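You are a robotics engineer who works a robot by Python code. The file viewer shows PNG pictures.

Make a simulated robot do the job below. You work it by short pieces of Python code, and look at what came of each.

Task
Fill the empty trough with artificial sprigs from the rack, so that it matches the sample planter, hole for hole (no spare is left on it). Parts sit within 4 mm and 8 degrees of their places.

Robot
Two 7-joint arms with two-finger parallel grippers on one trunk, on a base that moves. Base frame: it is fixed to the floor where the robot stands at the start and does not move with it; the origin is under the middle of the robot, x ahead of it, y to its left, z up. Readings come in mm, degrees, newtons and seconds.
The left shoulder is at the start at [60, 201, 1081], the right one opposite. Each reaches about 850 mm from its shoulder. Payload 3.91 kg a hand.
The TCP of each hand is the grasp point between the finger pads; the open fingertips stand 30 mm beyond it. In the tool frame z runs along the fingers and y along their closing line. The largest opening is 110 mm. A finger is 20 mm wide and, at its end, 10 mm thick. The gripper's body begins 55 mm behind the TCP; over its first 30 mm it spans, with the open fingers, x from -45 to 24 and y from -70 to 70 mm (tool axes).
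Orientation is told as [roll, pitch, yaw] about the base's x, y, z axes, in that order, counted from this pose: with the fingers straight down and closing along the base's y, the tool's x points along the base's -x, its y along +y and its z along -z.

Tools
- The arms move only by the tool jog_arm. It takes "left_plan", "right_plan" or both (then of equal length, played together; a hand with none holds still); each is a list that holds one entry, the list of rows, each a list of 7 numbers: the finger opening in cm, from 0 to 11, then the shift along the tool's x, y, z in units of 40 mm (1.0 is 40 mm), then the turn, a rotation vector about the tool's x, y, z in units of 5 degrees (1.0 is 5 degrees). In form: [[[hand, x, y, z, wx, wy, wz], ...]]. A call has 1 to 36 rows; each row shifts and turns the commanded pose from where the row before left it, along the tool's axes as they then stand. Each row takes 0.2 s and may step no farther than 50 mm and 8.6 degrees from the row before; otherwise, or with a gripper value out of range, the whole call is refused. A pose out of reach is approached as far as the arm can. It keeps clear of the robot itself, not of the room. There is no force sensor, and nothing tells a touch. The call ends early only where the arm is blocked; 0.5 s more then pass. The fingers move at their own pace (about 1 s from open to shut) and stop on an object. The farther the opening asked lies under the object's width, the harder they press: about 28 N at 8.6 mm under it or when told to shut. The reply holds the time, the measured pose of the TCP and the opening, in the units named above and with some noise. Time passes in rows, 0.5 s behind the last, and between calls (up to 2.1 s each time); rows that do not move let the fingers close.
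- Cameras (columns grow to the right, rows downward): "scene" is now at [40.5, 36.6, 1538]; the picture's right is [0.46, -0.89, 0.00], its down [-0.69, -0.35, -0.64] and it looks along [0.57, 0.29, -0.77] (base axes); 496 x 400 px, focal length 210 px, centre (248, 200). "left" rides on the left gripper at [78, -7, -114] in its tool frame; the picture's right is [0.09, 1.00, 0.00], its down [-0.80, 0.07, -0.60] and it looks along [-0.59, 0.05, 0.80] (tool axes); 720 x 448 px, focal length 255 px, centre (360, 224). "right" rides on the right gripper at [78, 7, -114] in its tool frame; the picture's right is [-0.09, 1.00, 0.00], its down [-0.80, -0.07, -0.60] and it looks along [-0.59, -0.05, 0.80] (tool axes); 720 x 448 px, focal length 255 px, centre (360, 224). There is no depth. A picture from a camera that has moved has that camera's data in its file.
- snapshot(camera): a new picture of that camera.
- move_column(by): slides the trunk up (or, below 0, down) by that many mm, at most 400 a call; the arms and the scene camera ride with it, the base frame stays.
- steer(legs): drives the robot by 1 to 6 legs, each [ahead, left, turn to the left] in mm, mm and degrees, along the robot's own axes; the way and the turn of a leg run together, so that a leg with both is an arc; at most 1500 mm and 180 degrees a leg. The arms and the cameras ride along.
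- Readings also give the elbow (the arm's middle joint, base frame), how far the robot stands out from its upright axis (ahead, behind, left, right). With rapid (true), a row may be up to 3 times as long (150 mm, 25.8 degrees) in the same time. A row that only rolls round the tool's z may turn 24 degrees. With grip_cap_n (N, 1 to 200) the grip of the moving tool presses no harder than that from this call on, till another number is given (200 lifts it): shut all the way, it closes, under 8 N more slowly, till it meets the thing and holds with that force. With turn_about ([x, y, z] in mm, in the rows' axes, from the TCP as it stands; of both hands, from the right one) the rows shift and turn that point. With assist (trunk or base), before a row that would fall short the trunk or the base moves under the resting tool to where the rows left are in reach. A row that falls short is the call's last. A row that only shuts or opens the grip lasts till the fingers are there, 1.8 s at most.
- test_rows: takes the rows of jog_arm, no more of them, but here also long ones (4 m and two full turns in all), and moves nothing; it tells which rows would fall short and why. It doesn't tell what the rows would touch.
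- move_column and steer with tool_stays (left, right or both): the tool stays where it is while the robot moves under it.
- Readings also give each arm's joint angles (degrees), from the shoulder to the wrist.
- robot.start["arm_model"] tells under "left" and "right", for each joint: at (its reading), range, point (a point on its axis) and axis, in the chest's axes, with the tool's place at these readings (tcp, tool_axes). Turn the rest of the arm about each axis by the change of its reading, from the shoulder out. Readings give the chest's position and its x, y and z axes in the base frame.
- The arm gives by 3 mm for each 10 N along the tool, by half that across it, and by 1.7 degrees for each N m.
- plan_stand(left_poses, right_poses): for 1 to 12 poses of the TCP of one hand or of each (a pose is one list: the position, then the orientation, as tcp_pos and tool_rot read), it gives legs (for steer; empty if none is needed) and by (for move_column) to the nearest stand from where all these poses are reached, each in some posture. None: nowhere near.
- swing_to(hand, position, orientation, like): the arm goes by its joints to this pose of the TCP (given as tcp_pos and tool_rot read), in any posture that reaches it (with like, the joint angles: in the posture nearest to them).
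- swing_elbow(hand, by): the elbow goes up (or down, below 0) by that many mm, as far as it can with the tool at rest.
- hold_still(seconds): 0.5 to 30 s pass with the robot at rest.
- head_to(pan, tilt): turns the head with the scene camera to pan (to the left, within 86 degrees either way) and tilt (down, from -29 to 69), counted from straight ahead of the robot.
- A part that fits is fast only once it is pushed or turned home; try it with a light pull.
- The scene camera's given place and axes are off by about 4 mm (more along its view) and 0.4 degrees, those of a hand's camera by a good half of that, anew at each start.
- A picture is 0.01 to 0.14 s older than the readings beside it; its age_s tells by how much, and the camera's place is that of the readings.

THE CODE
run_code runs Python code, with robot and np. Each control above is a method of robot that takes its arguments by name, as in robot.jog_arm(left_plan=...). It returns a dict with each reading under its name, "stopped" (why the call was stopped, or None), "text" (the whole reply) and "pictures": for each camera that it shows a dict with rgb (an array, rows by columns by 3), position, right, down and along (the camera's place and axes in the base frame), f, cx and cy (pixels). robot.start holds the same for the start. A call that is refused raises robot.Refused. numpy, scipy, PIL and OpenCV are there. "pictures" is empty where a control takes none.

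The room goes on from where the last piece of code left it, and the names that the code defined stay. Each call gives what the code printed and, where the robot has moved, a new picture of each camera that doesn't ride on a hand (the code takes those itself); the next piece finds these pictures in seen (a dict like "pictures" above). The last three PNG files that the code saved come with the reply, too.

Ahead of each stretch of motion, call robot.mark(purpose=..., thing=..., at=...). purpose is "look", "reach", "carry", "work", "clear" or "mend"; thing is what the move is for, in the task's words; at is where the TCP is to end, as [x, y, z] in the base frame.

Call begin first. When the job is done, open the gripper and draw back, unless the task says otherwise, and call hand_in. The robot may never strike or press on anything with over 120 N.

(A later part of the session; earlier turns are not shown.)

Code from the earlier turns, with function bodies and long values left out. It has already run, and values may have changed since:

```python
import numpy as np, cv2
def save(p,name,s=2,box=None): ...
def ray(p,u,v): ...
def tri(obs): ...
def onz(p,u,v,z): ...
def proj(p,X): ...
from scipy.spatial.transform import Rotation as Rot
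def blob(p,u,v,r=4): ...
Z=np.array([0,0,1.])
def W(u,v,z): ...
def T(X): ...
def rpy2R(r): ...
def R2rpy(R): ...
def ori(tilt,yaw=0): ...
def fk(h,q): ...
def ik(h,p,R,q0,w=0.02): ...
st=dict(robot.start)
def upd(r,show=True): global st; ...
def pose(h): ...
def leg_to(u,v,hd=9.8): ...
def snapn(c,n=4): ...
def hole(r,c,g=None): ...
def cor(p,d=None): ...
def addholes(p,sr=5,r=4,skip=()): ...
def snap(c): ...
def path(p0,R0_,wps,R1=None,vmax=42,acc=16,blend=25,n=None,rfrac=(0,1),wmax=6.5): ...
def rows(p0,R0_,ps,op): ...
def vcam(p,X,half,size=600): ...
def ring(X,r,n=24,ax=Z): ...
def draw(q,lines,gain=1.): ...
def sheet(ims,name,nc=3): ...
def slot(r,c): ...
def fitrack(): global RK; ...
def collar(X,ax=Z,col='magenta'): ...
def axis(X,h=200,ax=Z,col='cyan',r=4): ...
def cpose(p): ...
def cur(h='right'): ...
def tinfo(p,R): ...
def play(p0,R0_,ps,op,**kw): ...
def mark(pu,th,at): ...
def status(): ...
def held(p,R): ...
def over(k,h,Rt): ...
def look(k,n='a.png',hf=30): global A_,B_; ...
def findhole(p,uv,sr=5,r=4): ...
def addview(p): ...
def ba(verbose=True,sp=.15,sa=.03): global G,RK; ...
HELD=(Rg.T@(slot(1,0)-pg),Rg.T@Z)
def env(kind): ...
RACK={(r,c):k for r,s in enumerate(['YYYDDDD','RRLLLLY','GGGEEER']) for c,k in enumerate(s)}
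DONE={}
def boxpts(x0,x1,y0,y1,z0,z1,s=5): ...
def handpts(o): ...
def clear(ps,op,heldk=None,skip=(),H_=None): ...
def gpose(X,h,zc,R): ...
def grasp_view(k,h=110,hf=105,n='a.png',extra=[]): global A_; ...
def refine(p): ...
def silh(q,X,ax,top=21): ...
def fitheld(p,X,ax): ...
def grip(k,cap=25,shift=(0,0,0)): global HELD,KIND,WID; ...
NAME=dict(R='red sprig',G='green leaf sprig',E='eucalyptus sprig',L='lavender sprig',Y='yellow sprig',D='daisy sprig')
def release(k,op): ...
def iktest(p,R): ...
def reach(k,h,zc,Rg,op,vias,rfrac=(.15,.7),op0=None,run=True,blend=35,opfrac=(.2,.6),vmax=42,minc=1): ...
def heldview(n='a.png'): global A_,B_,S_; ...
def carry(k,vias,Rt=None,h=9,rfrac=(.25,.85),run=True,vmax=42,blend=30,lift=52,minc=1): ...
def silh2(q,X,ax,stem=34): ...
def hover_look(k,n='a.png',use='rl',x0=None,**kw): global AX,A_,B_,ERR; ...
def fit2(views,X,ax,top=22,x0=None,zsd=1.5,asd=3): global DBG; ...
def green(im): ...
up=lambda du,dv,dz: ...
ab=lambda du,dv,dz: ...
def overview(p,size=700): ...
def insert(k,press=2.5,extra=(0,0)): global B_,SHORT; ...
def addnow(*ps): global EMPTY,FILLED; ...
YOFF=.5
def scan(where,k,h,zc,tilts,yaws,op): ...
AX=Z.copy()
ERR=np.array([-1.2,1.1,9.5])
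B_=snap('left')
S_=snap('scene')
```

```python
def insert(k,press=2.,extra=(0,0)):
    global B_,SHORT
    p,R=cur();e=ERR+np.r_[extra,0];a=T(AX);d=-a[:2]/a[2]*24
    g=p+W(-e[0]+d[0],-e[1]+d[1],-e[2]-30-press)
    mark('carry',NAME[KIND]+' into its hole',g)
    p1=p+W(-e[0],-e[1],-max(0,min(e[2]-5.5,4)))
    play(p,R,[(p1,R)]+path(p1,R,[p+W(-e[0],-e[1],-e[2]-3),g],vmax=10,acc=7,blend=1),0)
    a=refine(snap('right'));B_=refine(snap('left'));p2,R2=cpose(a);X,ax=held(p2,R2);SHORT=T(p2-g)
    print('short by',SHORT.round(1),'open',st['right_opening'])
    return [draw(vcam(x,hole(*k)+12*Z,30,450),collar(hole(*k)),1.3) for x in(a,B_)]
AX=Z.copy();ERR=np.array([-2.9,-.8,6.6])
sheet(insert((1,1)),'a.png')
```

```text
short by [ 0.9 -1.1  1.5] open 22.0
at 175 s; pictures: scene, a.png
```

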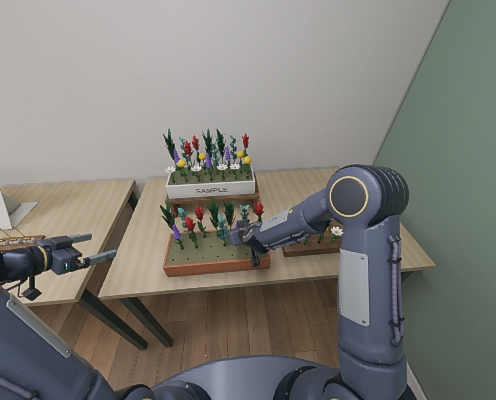

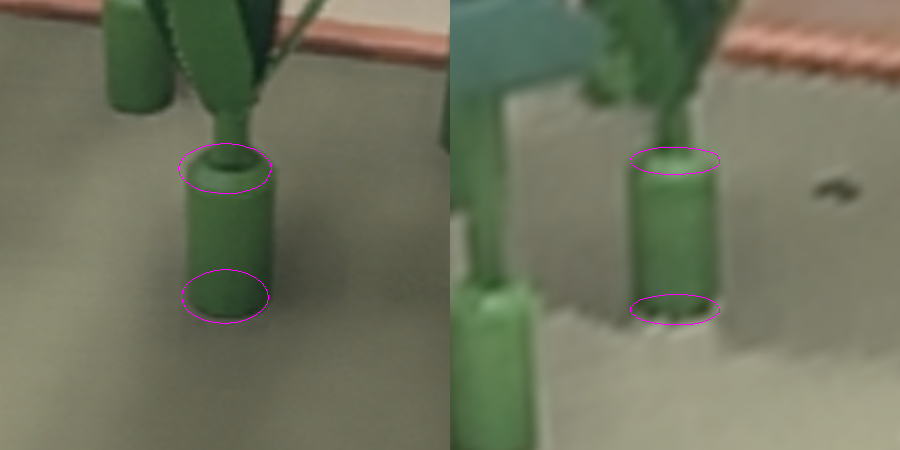

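```python
release((1,1),33)
reach((0,0),19,20,ori(49,0),28,[up(-62,-22,25),ab(-60,10,30)],op0=33,blend=35,vmax=48,opfrac=(.35,))
B_=snap('left');S_=snap('scene')
grasp_view((0,0),h=35,hf=60,n='b.png',extra=[overview(S_)])
```

```text
reach 10 [(np.float64(2.1), ('trough', (1, 1)), 0), (999,)] every row is in reach
t 178.8 cam [512.  320.3 914.1] [  0.1  -49.02   9.81] read [511.  319.6 913.6] open 28.2 q [  26.   50.   19.  117. -163.   40.  131.]
off [ 0.1  1.4 -0.1]
at 179 s; pictures: scene, b.png
```

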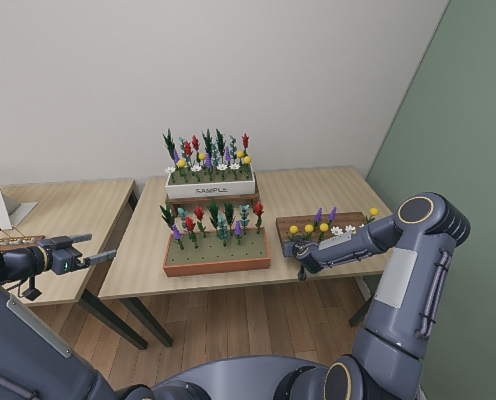

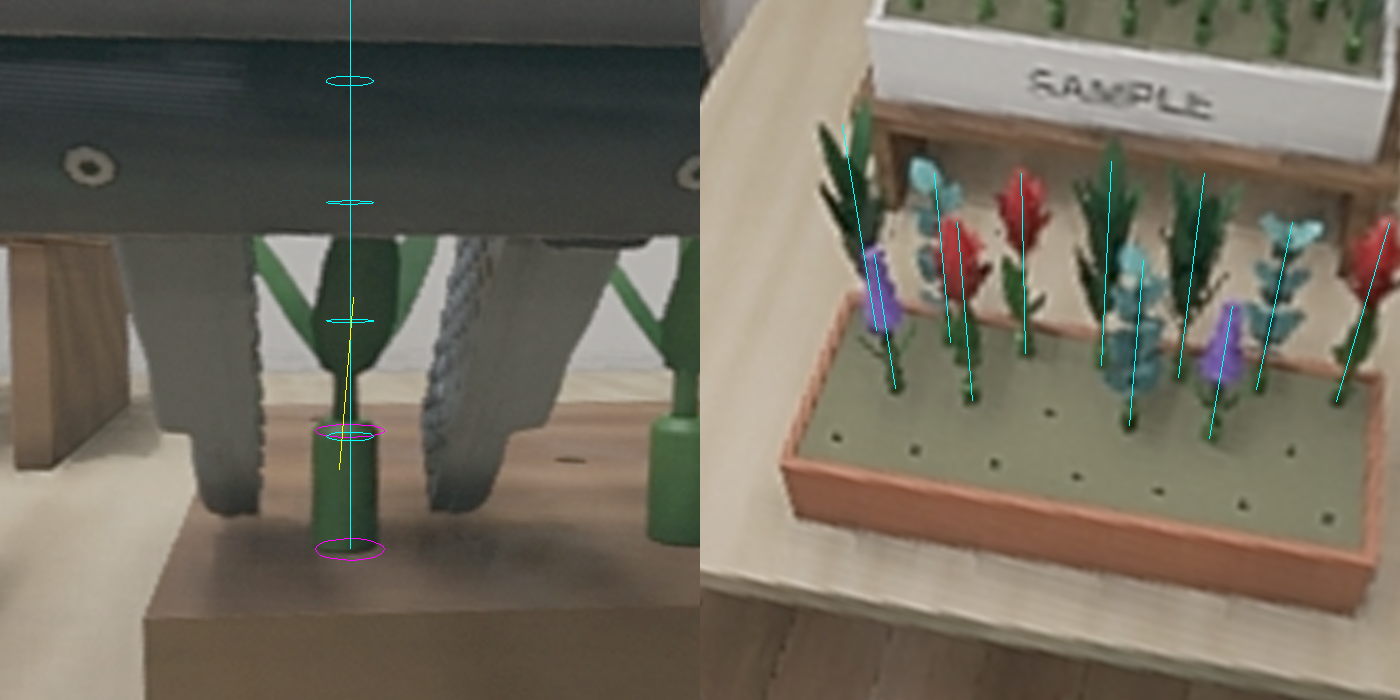

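```python
grip((0,0),cap=20)
grasp_view((0,0),h=35,hf=60,n='b.png')
carry((1,3),[(476,400,930),(470,630,930)],Rt=0,h=9,vmax=40,blend=35)
hover_look((1,3),top=6)
```

```text
gripped Y 10.6 [14.44  1.4  30.26]
carry 15 37 [(np.float64(6.1), ('trough', (1, 2)), 14), (np.float64(17.5), ('trough', (2, 3)), 14)] every row is in reach
t 184.0 cam [515.5 647.6 981.2] [  0.04 -49.07   9.5 ] read [516.9 647.6 981.9] open 10.7 q [ -20.   66.   27.   93. -114.   60.  116.]
holes 7 7 in-hand [ 0.76 -1.6  -0.34 -3.96  0.51] score 0.224 ERR [ 3.85 -0.27 10.08] axis [-3.8  0.2]
at 184 s; pictures: scene, b.png, a.png
```

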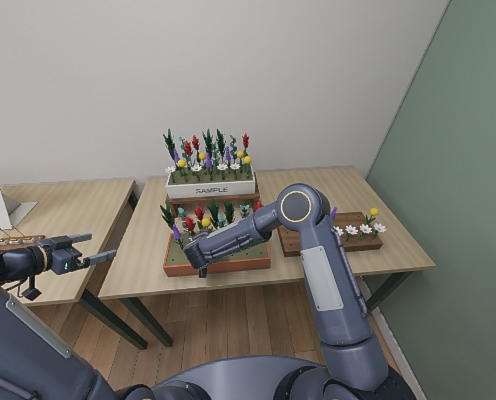

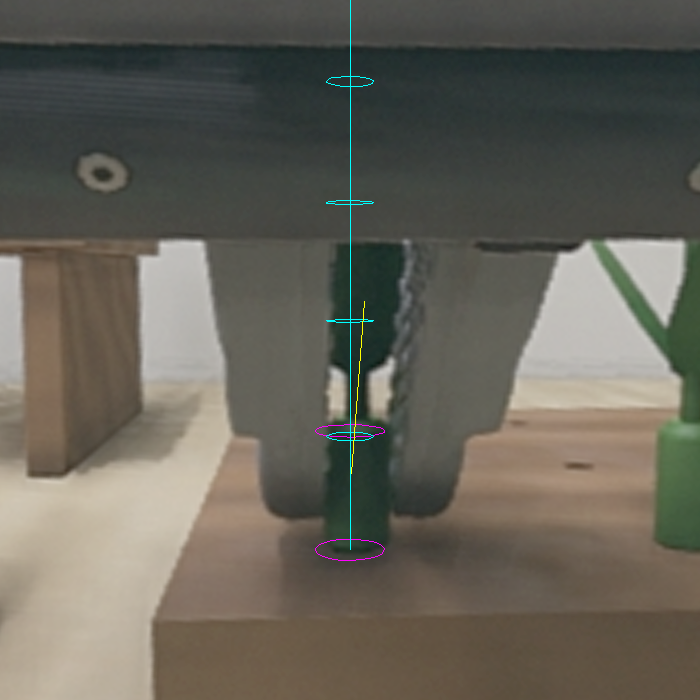

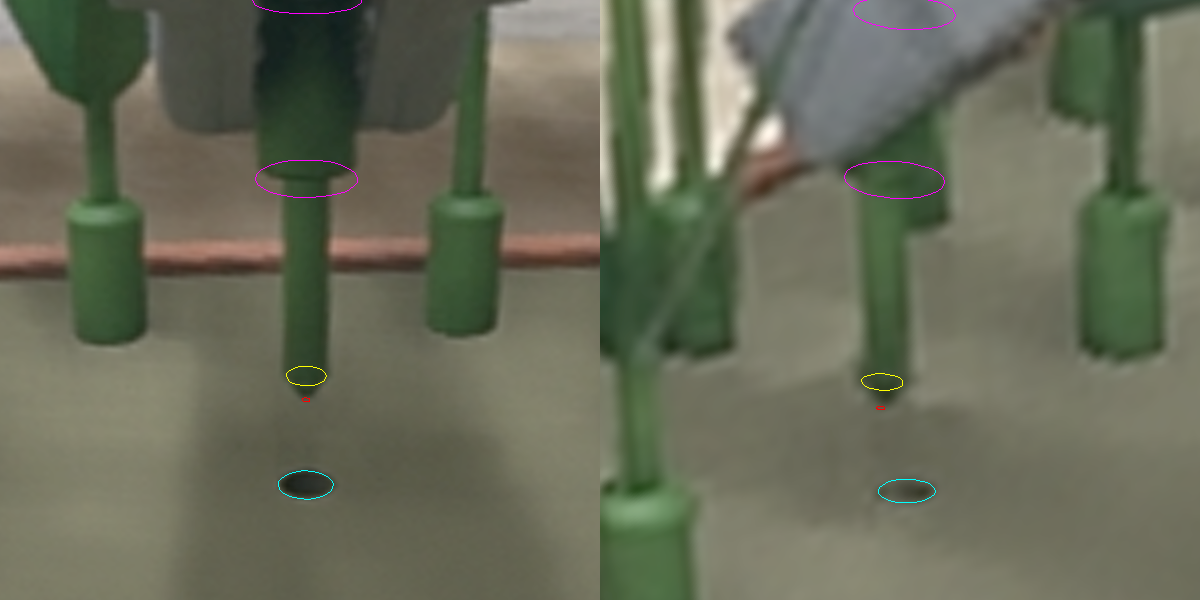

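```python
def manual(k,ra,lb):
    global ERR,AX
    X,ax=held(*cpose(A_));H=hole(*k);c=(H+X+10*ax)/2
    qa,qb=[vcam(x_,c,36,600) for x_ in(A_,B_)]
    t,e=tri([(qa,*ra),(qb,lb[0]-600,lb[1])]);ERR=T(t-H);AX=Z.copy();print('manual',ERR,e)
manual((1,3),(305,400),(884,406))
sheet(insert((1,3)),'a.png')
```

```text
manual [ 3.21 -0.14 10.48] [0.1, 0.1]
short by [1.2 0.6 1.5] open 10.7
at 186 s; pictures: scene, a.png
```

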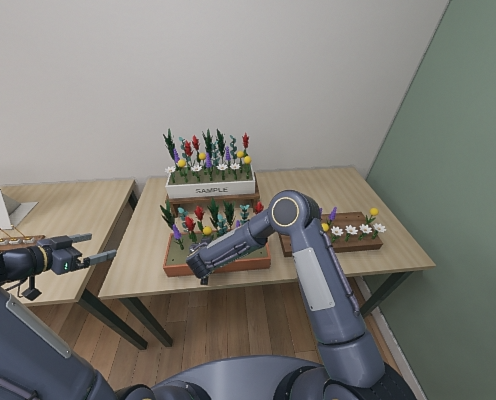

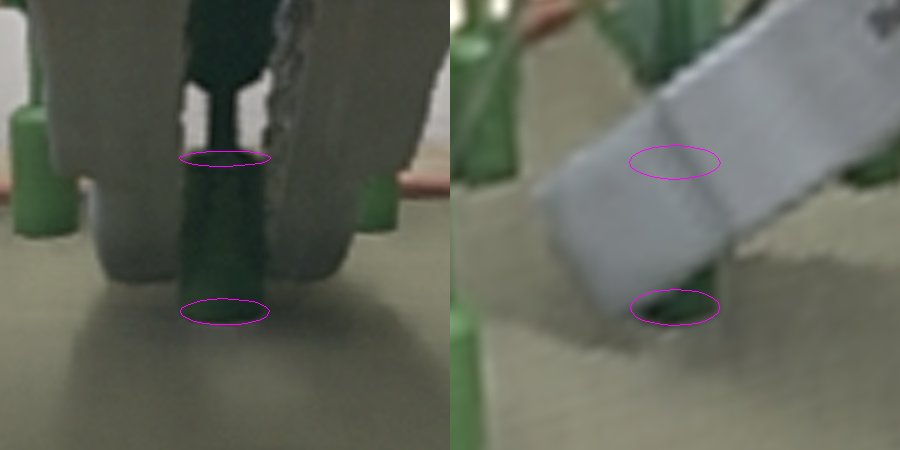

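```python
def autocentre(k):
    """sideways shift that puts the collar midway between the pads (mm along the tool's y), from the hand camera"""
    a=snap('right');p,R=cpose(a);X=slot(*k);q=vcam(a,X+3*Z,20,240)
    im=q['rgb'].astype(float)[105:125];gi=((im[...,1]-im[...,0])/(im[...,1]+im[...,0]+8)).mean(0)
    m=np.where(gi[50:190]>.06)[0]+50
    cx=(m.min()+m.max()+1)/2;wid=(m.max()-m.min())/6
    o,d=ray(q,cx,115);P=o+d*np.linalg.norm(X-o)
    y=(R.T@(P-p))[1]-YOFF;print('collar',round(wid,1),'off',round(y,1))
    return T(R[:,1]*y) if (8<wid<15 and .8<abs(y)<5) else (0,0,0)
release((1,3),26)
reach((0,1),19,20,ori(49,0),28,[up(-75,0,28),ab(-70,20,36)],op0=26,blend=35,vmax=48,opfrac=(1.,))
B_=snap('left');S_=snap('scene')
grasp_view((0,1),h=35,hf=60,n='b.png',extra=[overview(S_)])
print(autocentre((0,1)))
```

```text
reach 14 [(np.float64(0.0), 'troughbox', 0), (999,)] every row is in reach
Traceback (most recent call last):
  File "code64", line 11, in <module>
    reach((0,1),19,20,ori(49,0),28,[up(-75,0,28),ab(-70,20,36)],op0=26,blend=35,vmax=48,opfrac=(1.,))
    ~~~~~^^^^^^^^^^^^^^^^^^^^^^^^^^^^^^^^^^^^^^^^^^^^^^^^^^^^^^^^^^^^^^^^^^^^^^^^^^^^^^^^^^^^^^^^^^^^
  File "code30", line 14, in reach
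    assert cl[0][0]>minc and 'every row' in tt
           ^^^^^^^^^^^^^^^^^^^^^^^^^^^^^^^^^^^
AssertionError
at 187 s; pictures: scene
```

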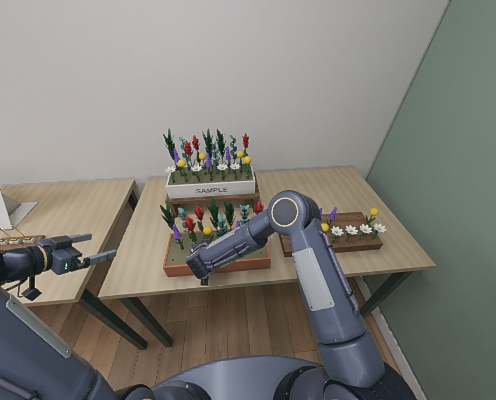

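```python
import inspect
BX={'rackboard':(490,692,-75,352,843,882.5),'foam':(452,610,420,822,843,910),'rim':(451,460,420,822,843,914),'rimR':(451,610,420,429,843,914),'rimL':(451,610,812,822,843,914),'sample':(780,980,430,880,843,1230),'table':(400,1100,-260,1045,700,844)}
def clear(ps,op,heldk=None,skip=(),H_=None):
    items=[(('rack',k),slot(*k),v) for k,v in RACK.items()]+[(('trough',k),hole(*k),v) for k,v in DONE.items()]
    items=[i for i in items if i[0] not in skip]
    C=np.array([[*X[:2],X[2]+a,X[2]+b,r] for n,X,k in items for a,b,r in env(k)]);N=[n for n,X,k in items for _ in env(k)]
    best=[(999,),(999,)];H_=HELD if H_ is None else H_
    for i,(p,R) in enumerate(ps):
        o=op[i] if hasattr(op,'__len__') else op
        P=p+handpts(o)@R.T;P=P[P[:,2]<1260]
        if len(P):
            dr=np.linalg.norm(P[:,None,:2]-C[:,:2],axis=2)-C[:,4];dz=np.maximum(C[:,2]-P[:,2:],P[:,2:]-C[:,3])
            d=np.where((dr<0)&(dz<0),np.maximum(dr,dz),np.hypot(dr.clip(0),dz.clip(0))).min(0)
            if d.min()<best[0][0]:best[0]=(round(float(d.min()),1),N[d.argmin()],i)
            Q=T(P)
            for n,b in BX.items():
                b=np.array(b).reshape(3,2);d=np.linalg.norm(np.maximum(b[:,0]-Q,Q-b[:,1]).clip(0),axis=1).min()
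                if d<best[0][0]:best[0]=(round(float(d),1),n,i)
        if heldk:
            X=p+R@H_[0]
            for a,b,r in env(heldk)+[(-30,0,2.5)]:
                dr=np.linalg.norm(X[:2]-C[:,:2],axis=1)-C[:,4]-r;dz=np.maximum(C[:,2]-X[2]-b,X[2]+a-C[:,3])
                d=np.where((dr<0)&(dz<0),np.maximum(dr,dz),np.hypot(dr.clip(0),dz.clip(0)))
                if d.min()<best[1][0]:best[1]=(round(float(d.min()),1),N[d.argmin()],i)
    return best
reach((0,1),20,20,ori(49,0),26,[up(-75,0,36),ab(-70,20,40)],op0=26,blend=35,vmax=48,opfrac=(1.,))
B_=snap('left');S_=snap('scene')
grasp_view((0,1),h=35,hf=60,n='b.png',extra=[overview(S_)])
print(autocentre((0,1)))
```

```text
reach 15 [(4.3, 'foam', 0), (999,)] every row is in reach
t 190.7 cam [511.3 258.4 914.7] [  0.19 -48.8    9.62] read [511.2 258.  915.9] open 25.7 q [  50.   54.   39.  115. -158.   36.  108.]
off [-0.8 -0.6 -0.5]
collar 10.8 off 0.7
(0, 0, 0)
at 191 s; pictures: scene, b.png
```

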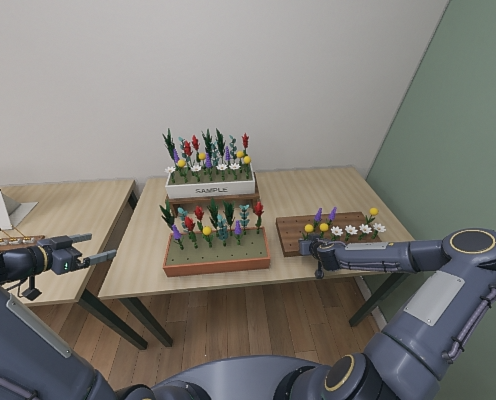

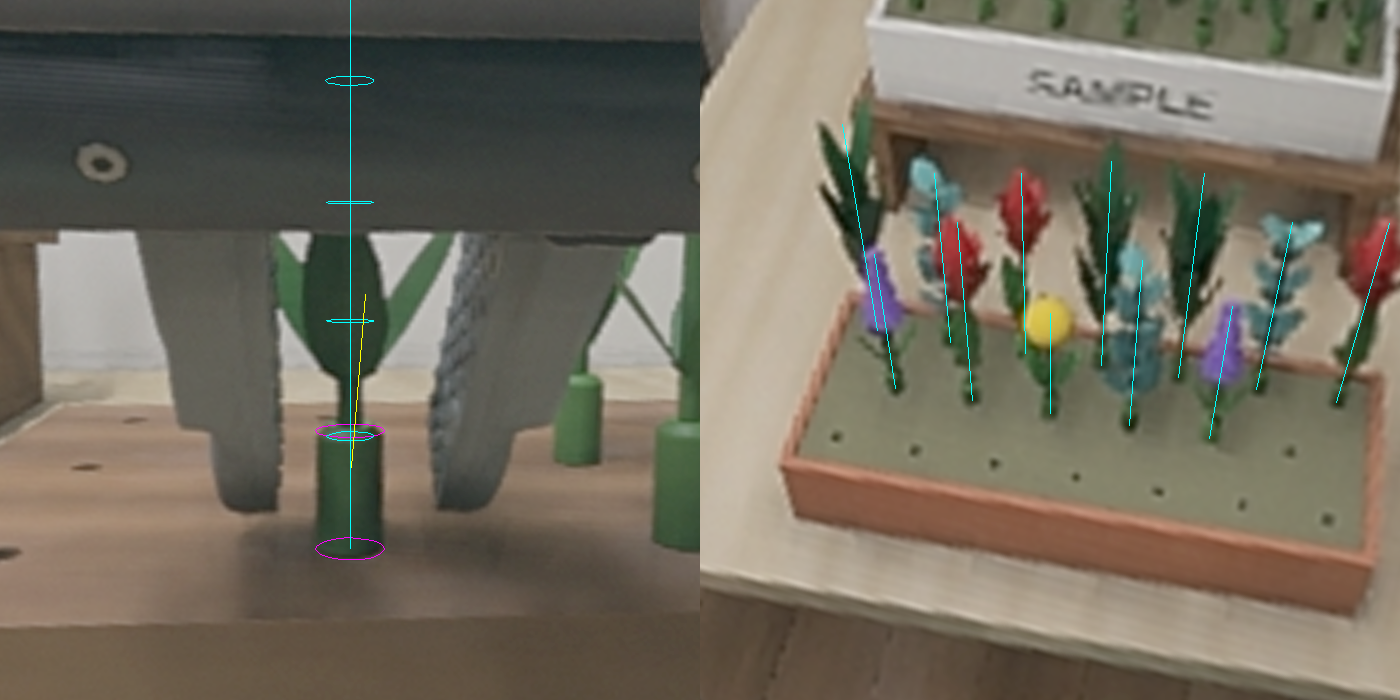

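```python
grip((0,1),cap=20)
carry((1,0),[(492,340,931),(490,462,930)],Rt=0,h=9,vmax=40,blend=35)
hover_look((1,0),top=-10,asd=.05,x0=np.zeros(5))
```

```text
gripped Y 11.1 [14.41  0.96 32.87]
carry 11 39 [(11.6, 'rackboard', 0), (21.5, ('trough', (2, 1)), 10)] every row is in reach
t 195.7 cam [517.6 479.7 978.8] [  0.32 -48.84   9.6 ] read [517.8 479.3 980. ] open 11.0 q [  14.   59.   42.  114. -132.   61.  110.]
holes 11 6 in-hand [-0.07 -1.16 -0.13  0.    0.  ] score 0.137 ERR [ 2.9  -1.12  6.18] axis [-0.1  0.2]
at 196 s; pictures: scene, a.png
```

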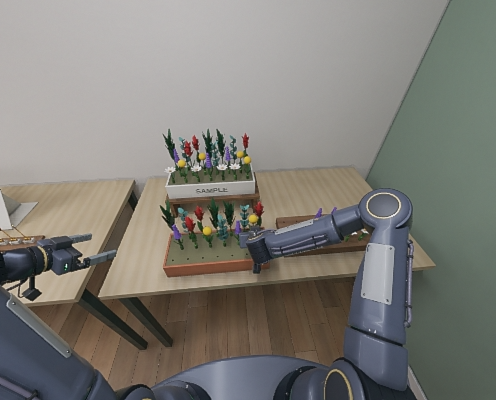

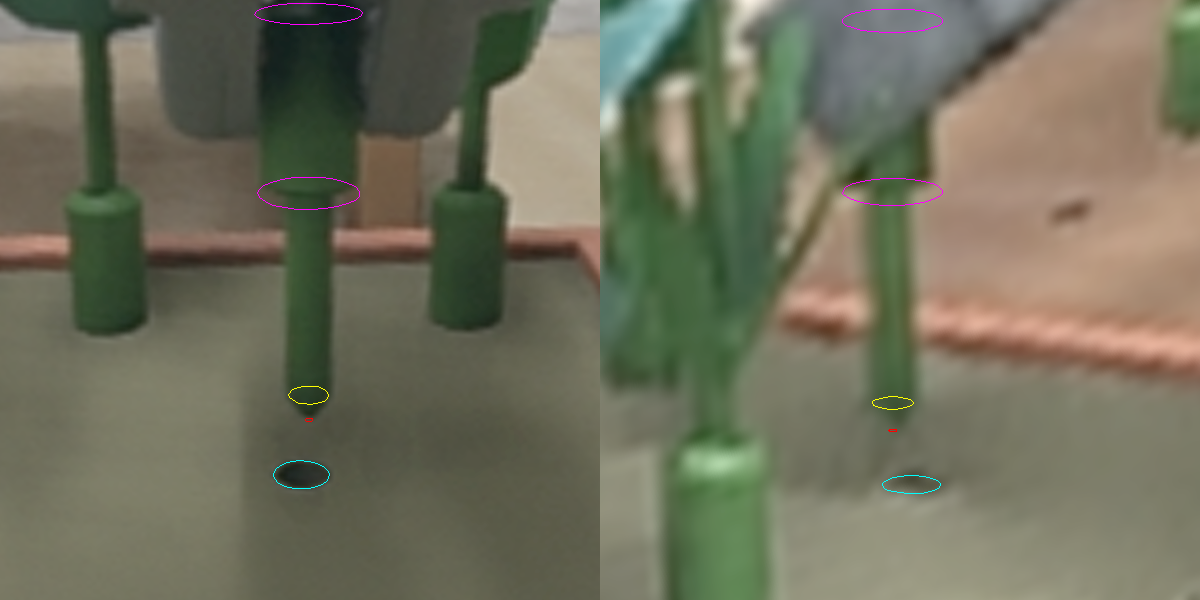

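```python
sheet(insert((1,0),press=2.8),'a.png')
```

```text
short by [ 0.1 -1.7  2.1] open 11.0
at 197 s; pictures: scene, a.png
```

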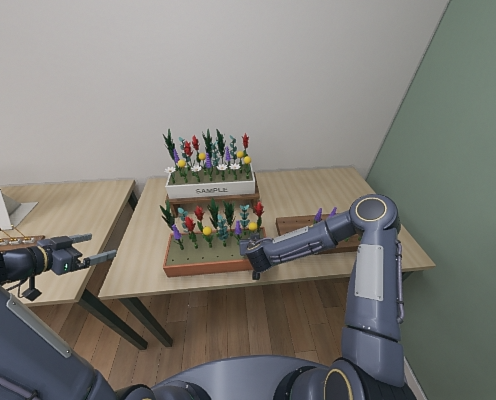

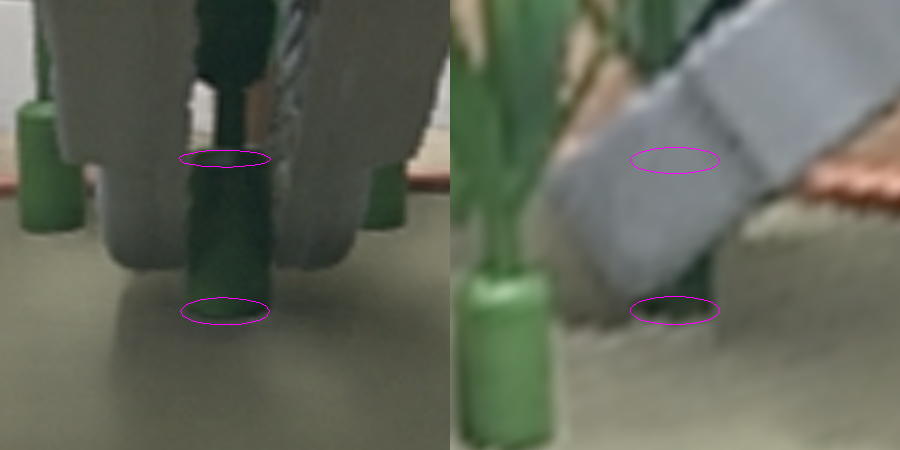

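```python
def fetch(prev,k,rise=36,back=70,yaw=0,op=26):
    global B_,S_
    release(prev,op)
    reach(k,20,20,ori(49,yaw),op,[up(-back,0,rise),ab(-70,20,40)],op0=op,blend=35,vmax=48,opfrac=(1.,))
    B_=snap('left');S_=snap('scene')
    grasp_view(k,h=35,hf=60,n='b.png',extra=[overview(S_)])
    return autocentre(k)
sh=fetch((1,0),(0,2))
grip((0,2),cap=20,shift=tuple(sh))
carry((0,0),[(485,300,932),(470,425,931)],Rt=0,h=10,vmax=40,blend=35)
hover_look((0,0),top=-10,asd=.05,x0=np.zeros(5))
```

```text
reach 12 [(5.4, ('rack', (0, 2)), 10), (999,)] every row is in reach
t 202.0 cam [512.4 200.  915.5] [  0.42 -48.88   9.66] read [512.3 199.  915.3] open 25.8 q [  64.   57.   50.  110. -152.   30.   89.]
off [0.1 0.9 0.3]
collar 10.8 off -0.8
gripped Y 10.8 [15.19  0.25 31.08]
carry 12 36 [(10.4, 'rackboard', 0), (23.1, ('rack', (0, 3)), 0)] every row is in reach
t 206.5 cam [467.5 450.6 983. ] [  0.02 -48.65   9.91] read [466.8 449.6 981.9] open 10.7 q [  26.   61.   53.  125. -136.   71.  107.]
holes 13 7 in-hand [-0.48 -0.48  0.41  0.01  0.01] score 0.157 ERR [-0.71 -1.31 10.39] axis [ 0.  -0.2]
at 207 s; pictures: scene, b.png, a.png
```

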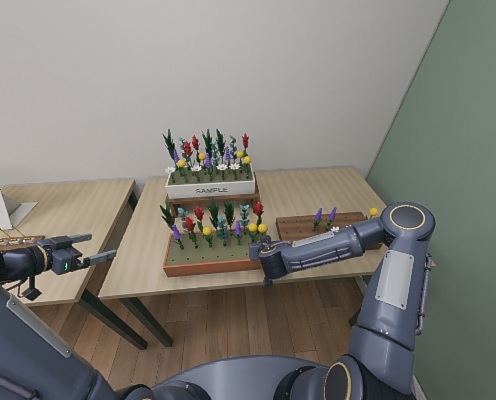

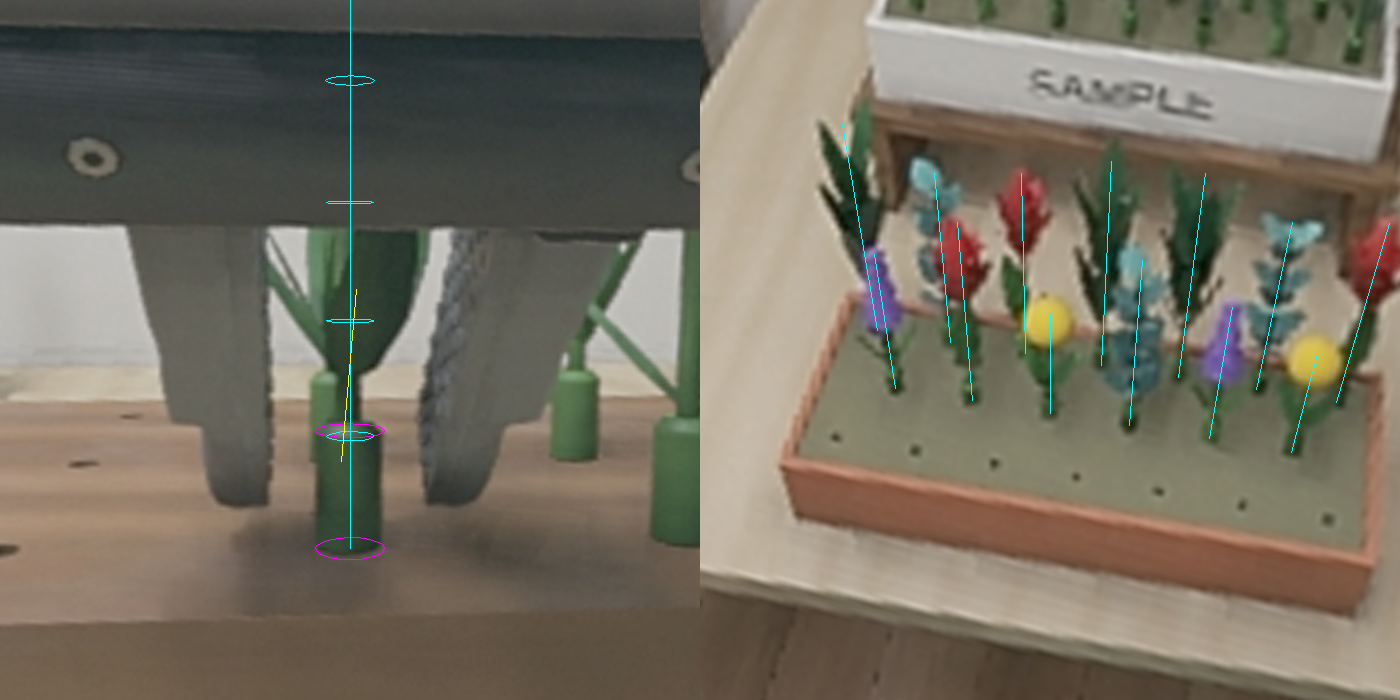

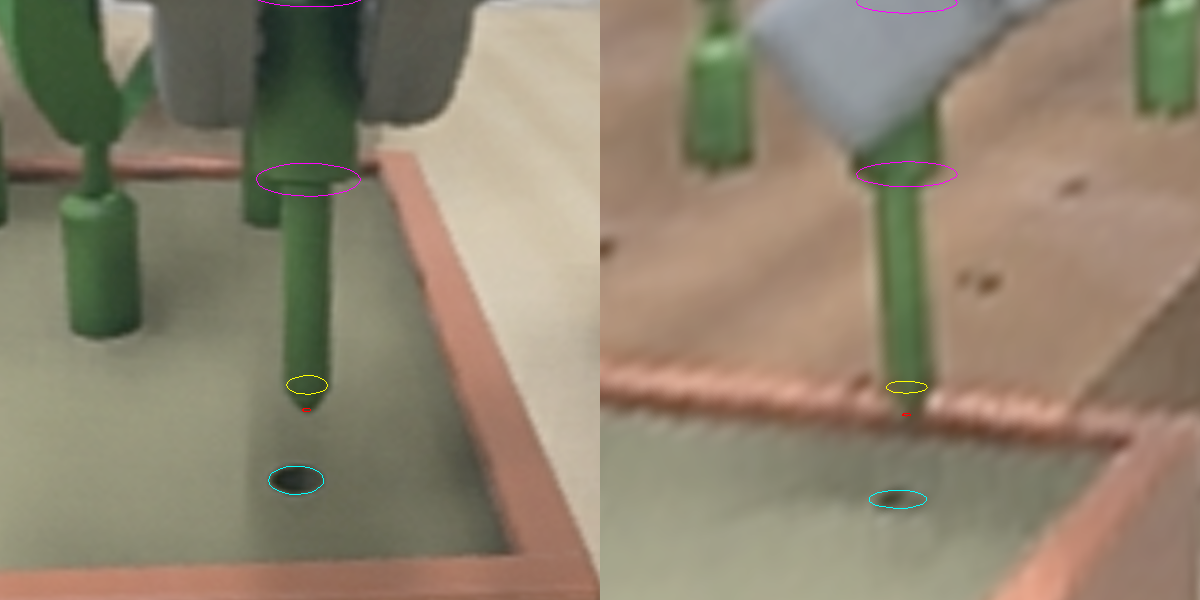

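```python
manual((0,0),(306,411),(911,418))
sheet(insert((0,0),press=2.8),'a.png')
```

```text
manual [-1.21 -1.12 10.28] [0.2, 0.2]
short by [-0.  -1.1  1. ] open 10.7
at 208 s; pictures: scene, a.png
```

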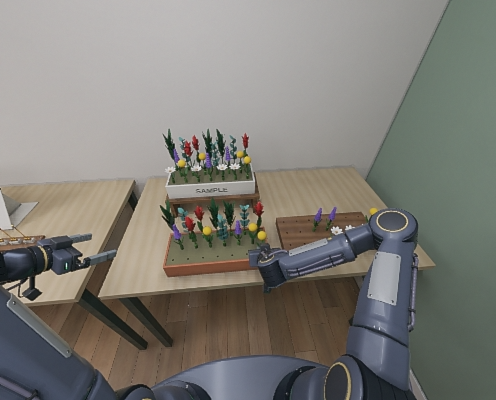

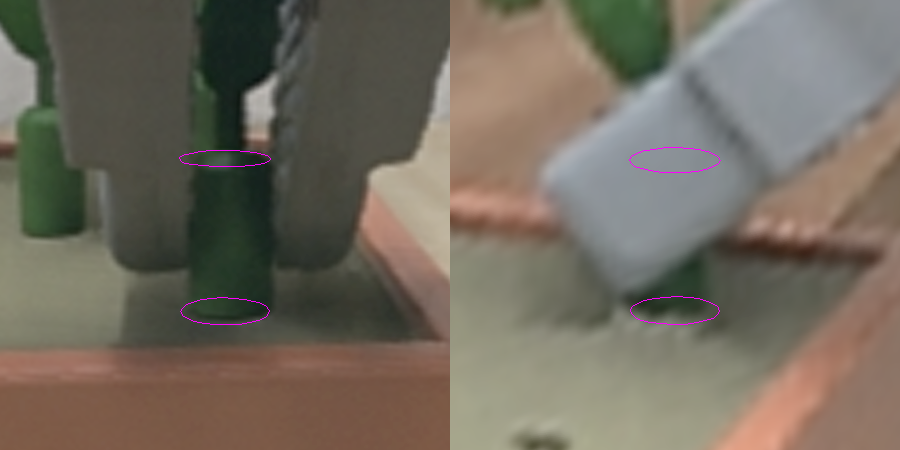

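```python
sh=fetch((0,0),(0,3),rise=30,back=50)
grip((0,3),cap=20,shift=tuple(sh))
grasp_view((0,3),h=35,hf=60,n='c.png')
```

```text
reach 12 [(2.2, 'rimR', 0), (999,)] every row is in reach
t 212.0 cam [511.7 140.8 913.7] [  0.08 -48.89   9.89] read [511.6 139.7 915. ] open 25.8 q [  72.   58.   53.  104. -144.   21.   75.]
off [-0.8  1.7 -1.5]
collar 10.7 off -0.6
gripped D 11.1 [12.81  0.34 32.36]
at 214 s; pictures: scene, b.png, c.png
```

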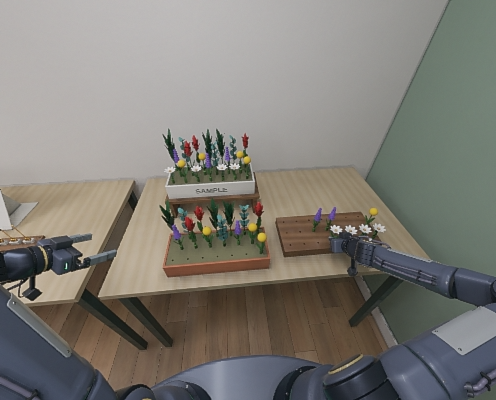

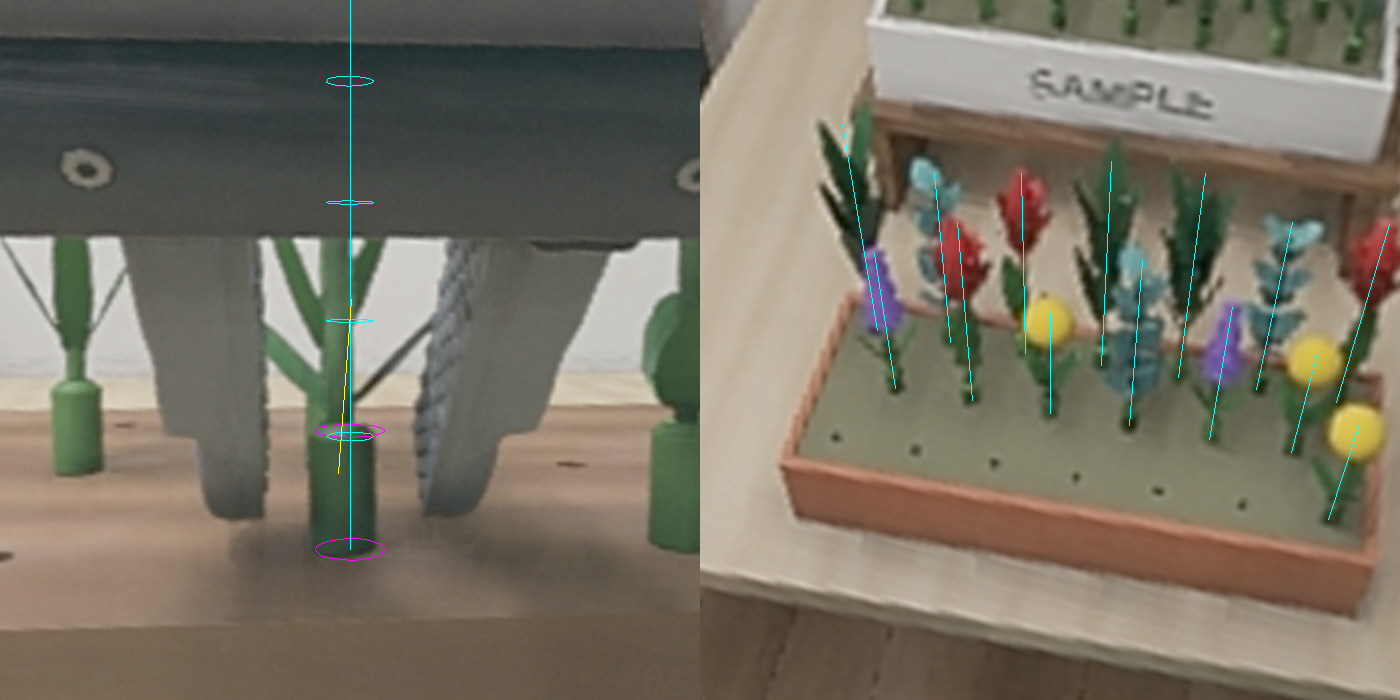

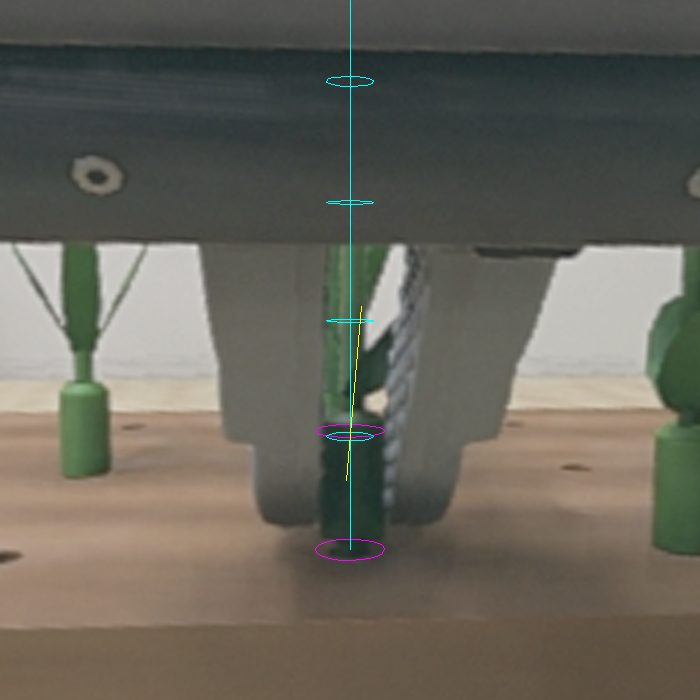

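```python
carry((0,1),[(450,270,934),(428,400,933),(432,490,931)],Rt=0,h=10,vmax=40,blend=35)
hover_look((0,1),top=-10,asd=2,x0=np.zeros(5))
```

```text
carry 16 37 [(8.3, 'rackboard', 0), (13.0, ('trough', (0, 0)), 11)] every row is in reach
t 217.4 cam [466.4 508.5 983.8] [  0.04 -48.75   9.83] read [465.9 509.2 982.7] open 11.0 q [  19.   71.   58.  120. -136.   81.  105.]
holes 11 6 in-hand [ 1.09 -0.42  1.68  3.61 -0.06] score 0.15 ERR [ 0.59  0.95 12.97] axis [ 3.6 -0.2]
at 217 s; pictures: scene, a.png
```

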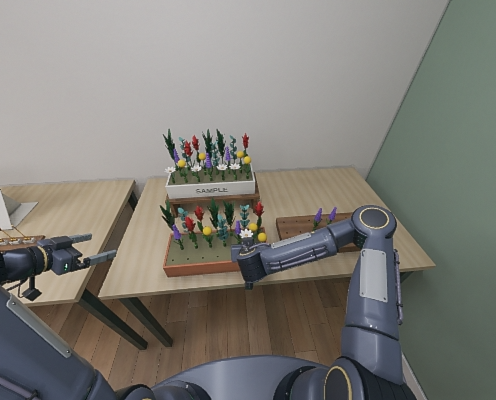

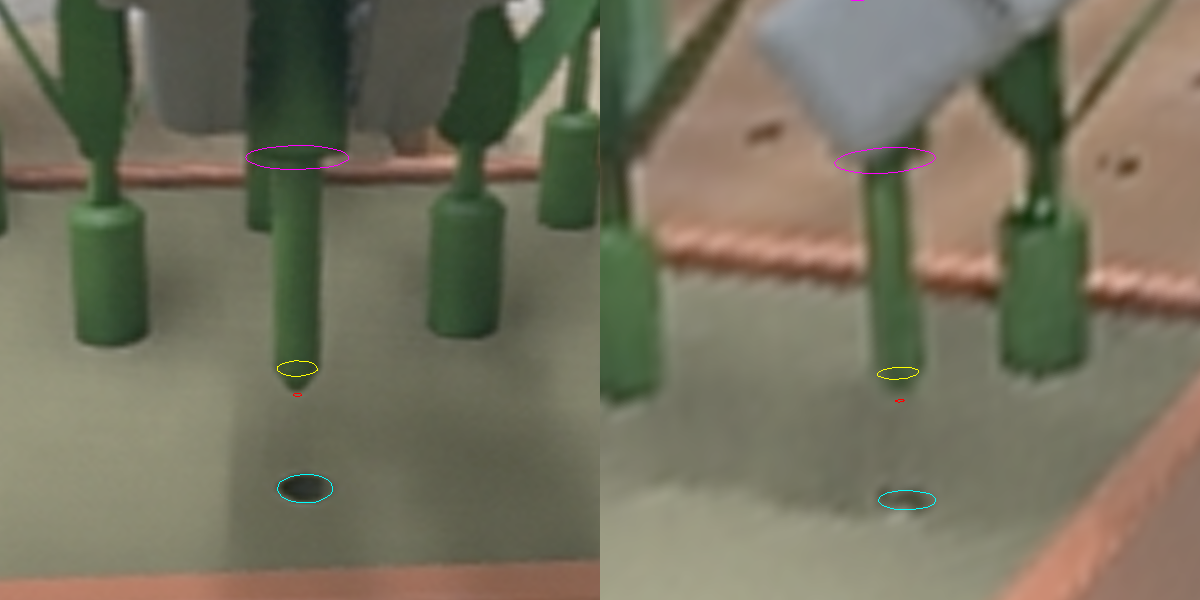

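```python
def insert(k,press=2.,extra=(0,0),right=0.):
    global B_,SHORT
    p,R=cur();e=ERR+np.r_[extra,0]
    rv=np.cross(AX,Z)*right;Q=Rot.from_rotvec(rv).as_matrix();a=T(Q@AX);d=-a[:2]/a[2]*24
    X,ax=held(p,R);t=X-30*ax;pp=t+Q@(p-t);R1=Q@R
    g=pp+W(-e[0]+d[0],-e[1]+d[1],-e[2]-30-press)
    mark('carry',NAME[KIND]+' into its hole',g)
    p1=pp+W(-e[0],-e[1],-max(0,min(e[2]-5.5,4)))
    play(p,R,[(p1,R1)]+path(p1,R1,[pp+W(-e[0],-e[1],-e[2]-3),g],vmax=10,acc=7,blend=1),0)
    a=refine(snap('right'));B_=refine(snap('left'));p2,R2=cpose(a);SHORT=T(p2-g)
    print('short by',SHORT.round(1),'open',st['right_opening'])
    return [draw(vcam(x,hole(*k)+12*Z,30,450),collar(hole(*k)),1.3) for x in(a,B_)]
sheet(insert((0,1),press=2.3,right=.8),'a.png')
```

```text
short by [0.7 0.1 0.6] open 11.0
at 219 s; pictures: scene, a.png
```

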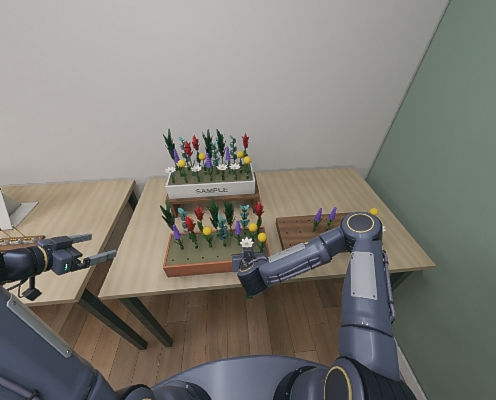

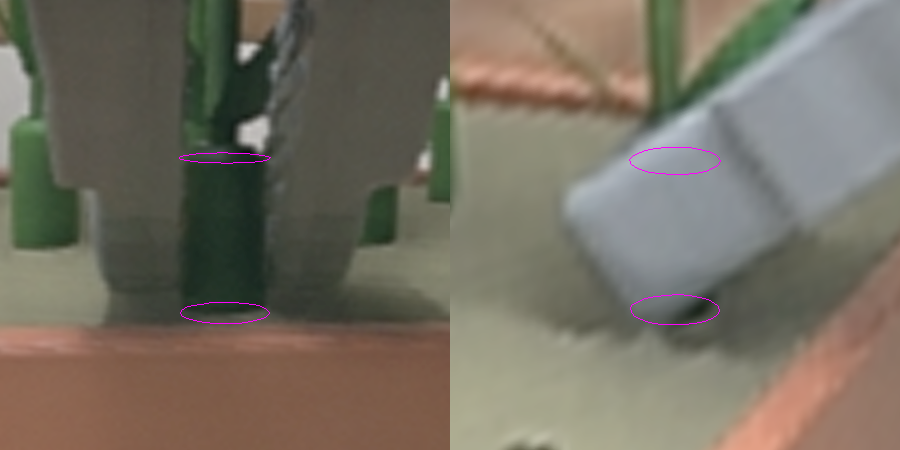

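```python
def fetch(prev,k,rise=30,back=50,yaw=0,op=26,tilt=52,h=19,zc=22,via=None):
    global B_,S_
    release(prev,op)
    reach(k,h,zc,ori(tilt,yaw),op,[up(-back,0,rise)]+(via or [ab(-70,16,30)]),op0=op,blend=35,vmax=48,opfrac=(1.,))
    B_=snap('left');S_=snap('scene')
    grasp_view(k,h=35,hf=60,n='b.png',extra=[overview(S_)])
    return autocentre(k)
sh=fetch((0,1),(0,4),rise=34,back=60)
grip((0,4),cap=20,shift=tuple(sh))
grasp_view((0,4),h=35,hf=60,n='c.png')
```

```text
reach 15 [(3.5, 'foam', 0), (999,)] every row is in reach
t 223.8 cam [510.   81.3 912.9] [ -0.01 -51.84   9.8 ] read [509.5  81.9 912.4] open 26.0 q [  78.   59.   55.   98. -137.   12.   63.]
off [-0.5  2.1 -1.7]
collar 10.5 off -1.8
gripped D 13.0 [13.48  1.76 32.64]
at 226 s; pictures: scene, b.png, c.png
```

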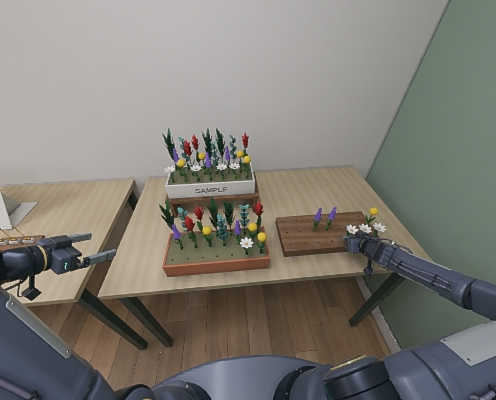

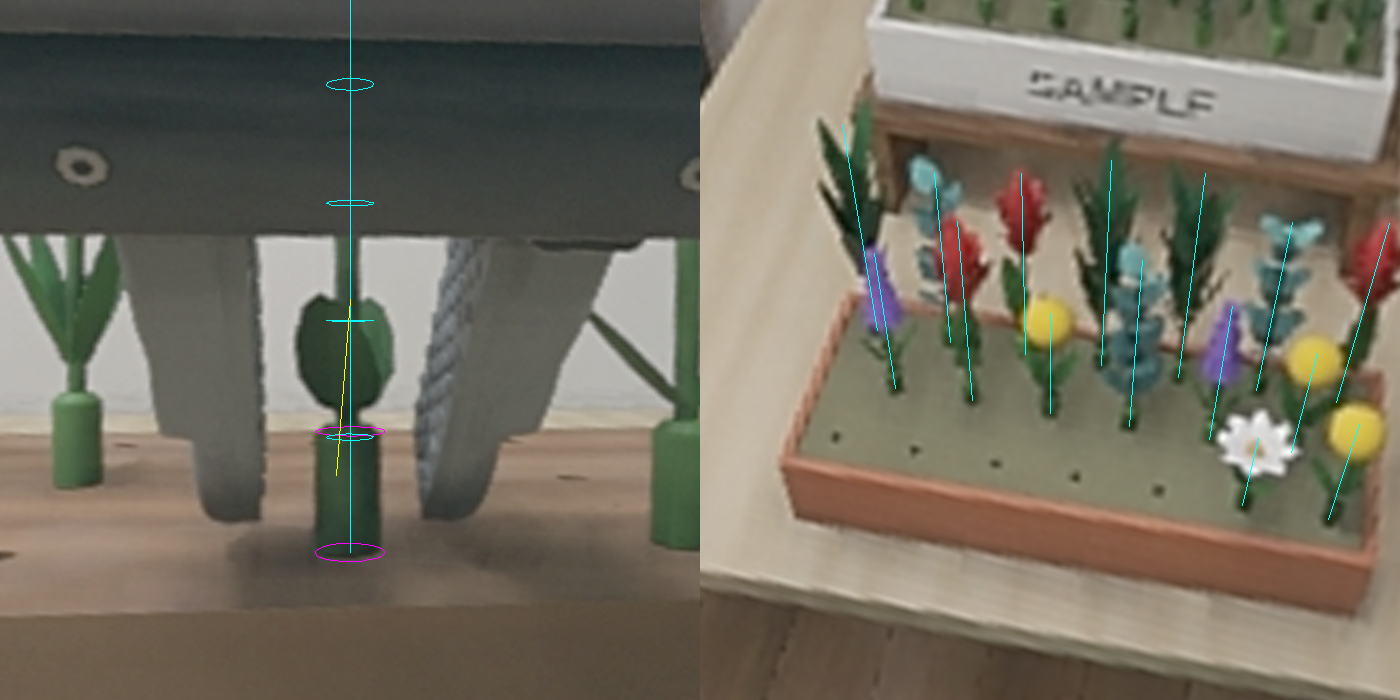

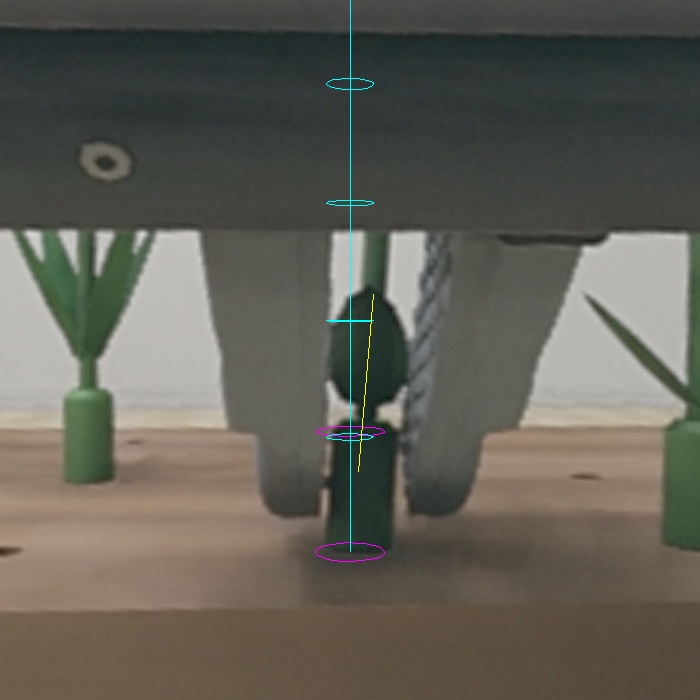

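```python
p,R=cur();g=p+52*Z
mark('carry',NAME[KIND],g)
play(p,R,path(p,R,[g],vmax=20,acc=8),0);p,R=status()
heldview()
```

```text
t 227.3 cam [510.5  79.6 965.3] [  0.1  -51.78   9.72] read [510.8  78.9 964.9] open 12.9 q [  75.   48.   51.  100. -128.    8.   63.]
at 227 s; pictures: scene, a.png
```

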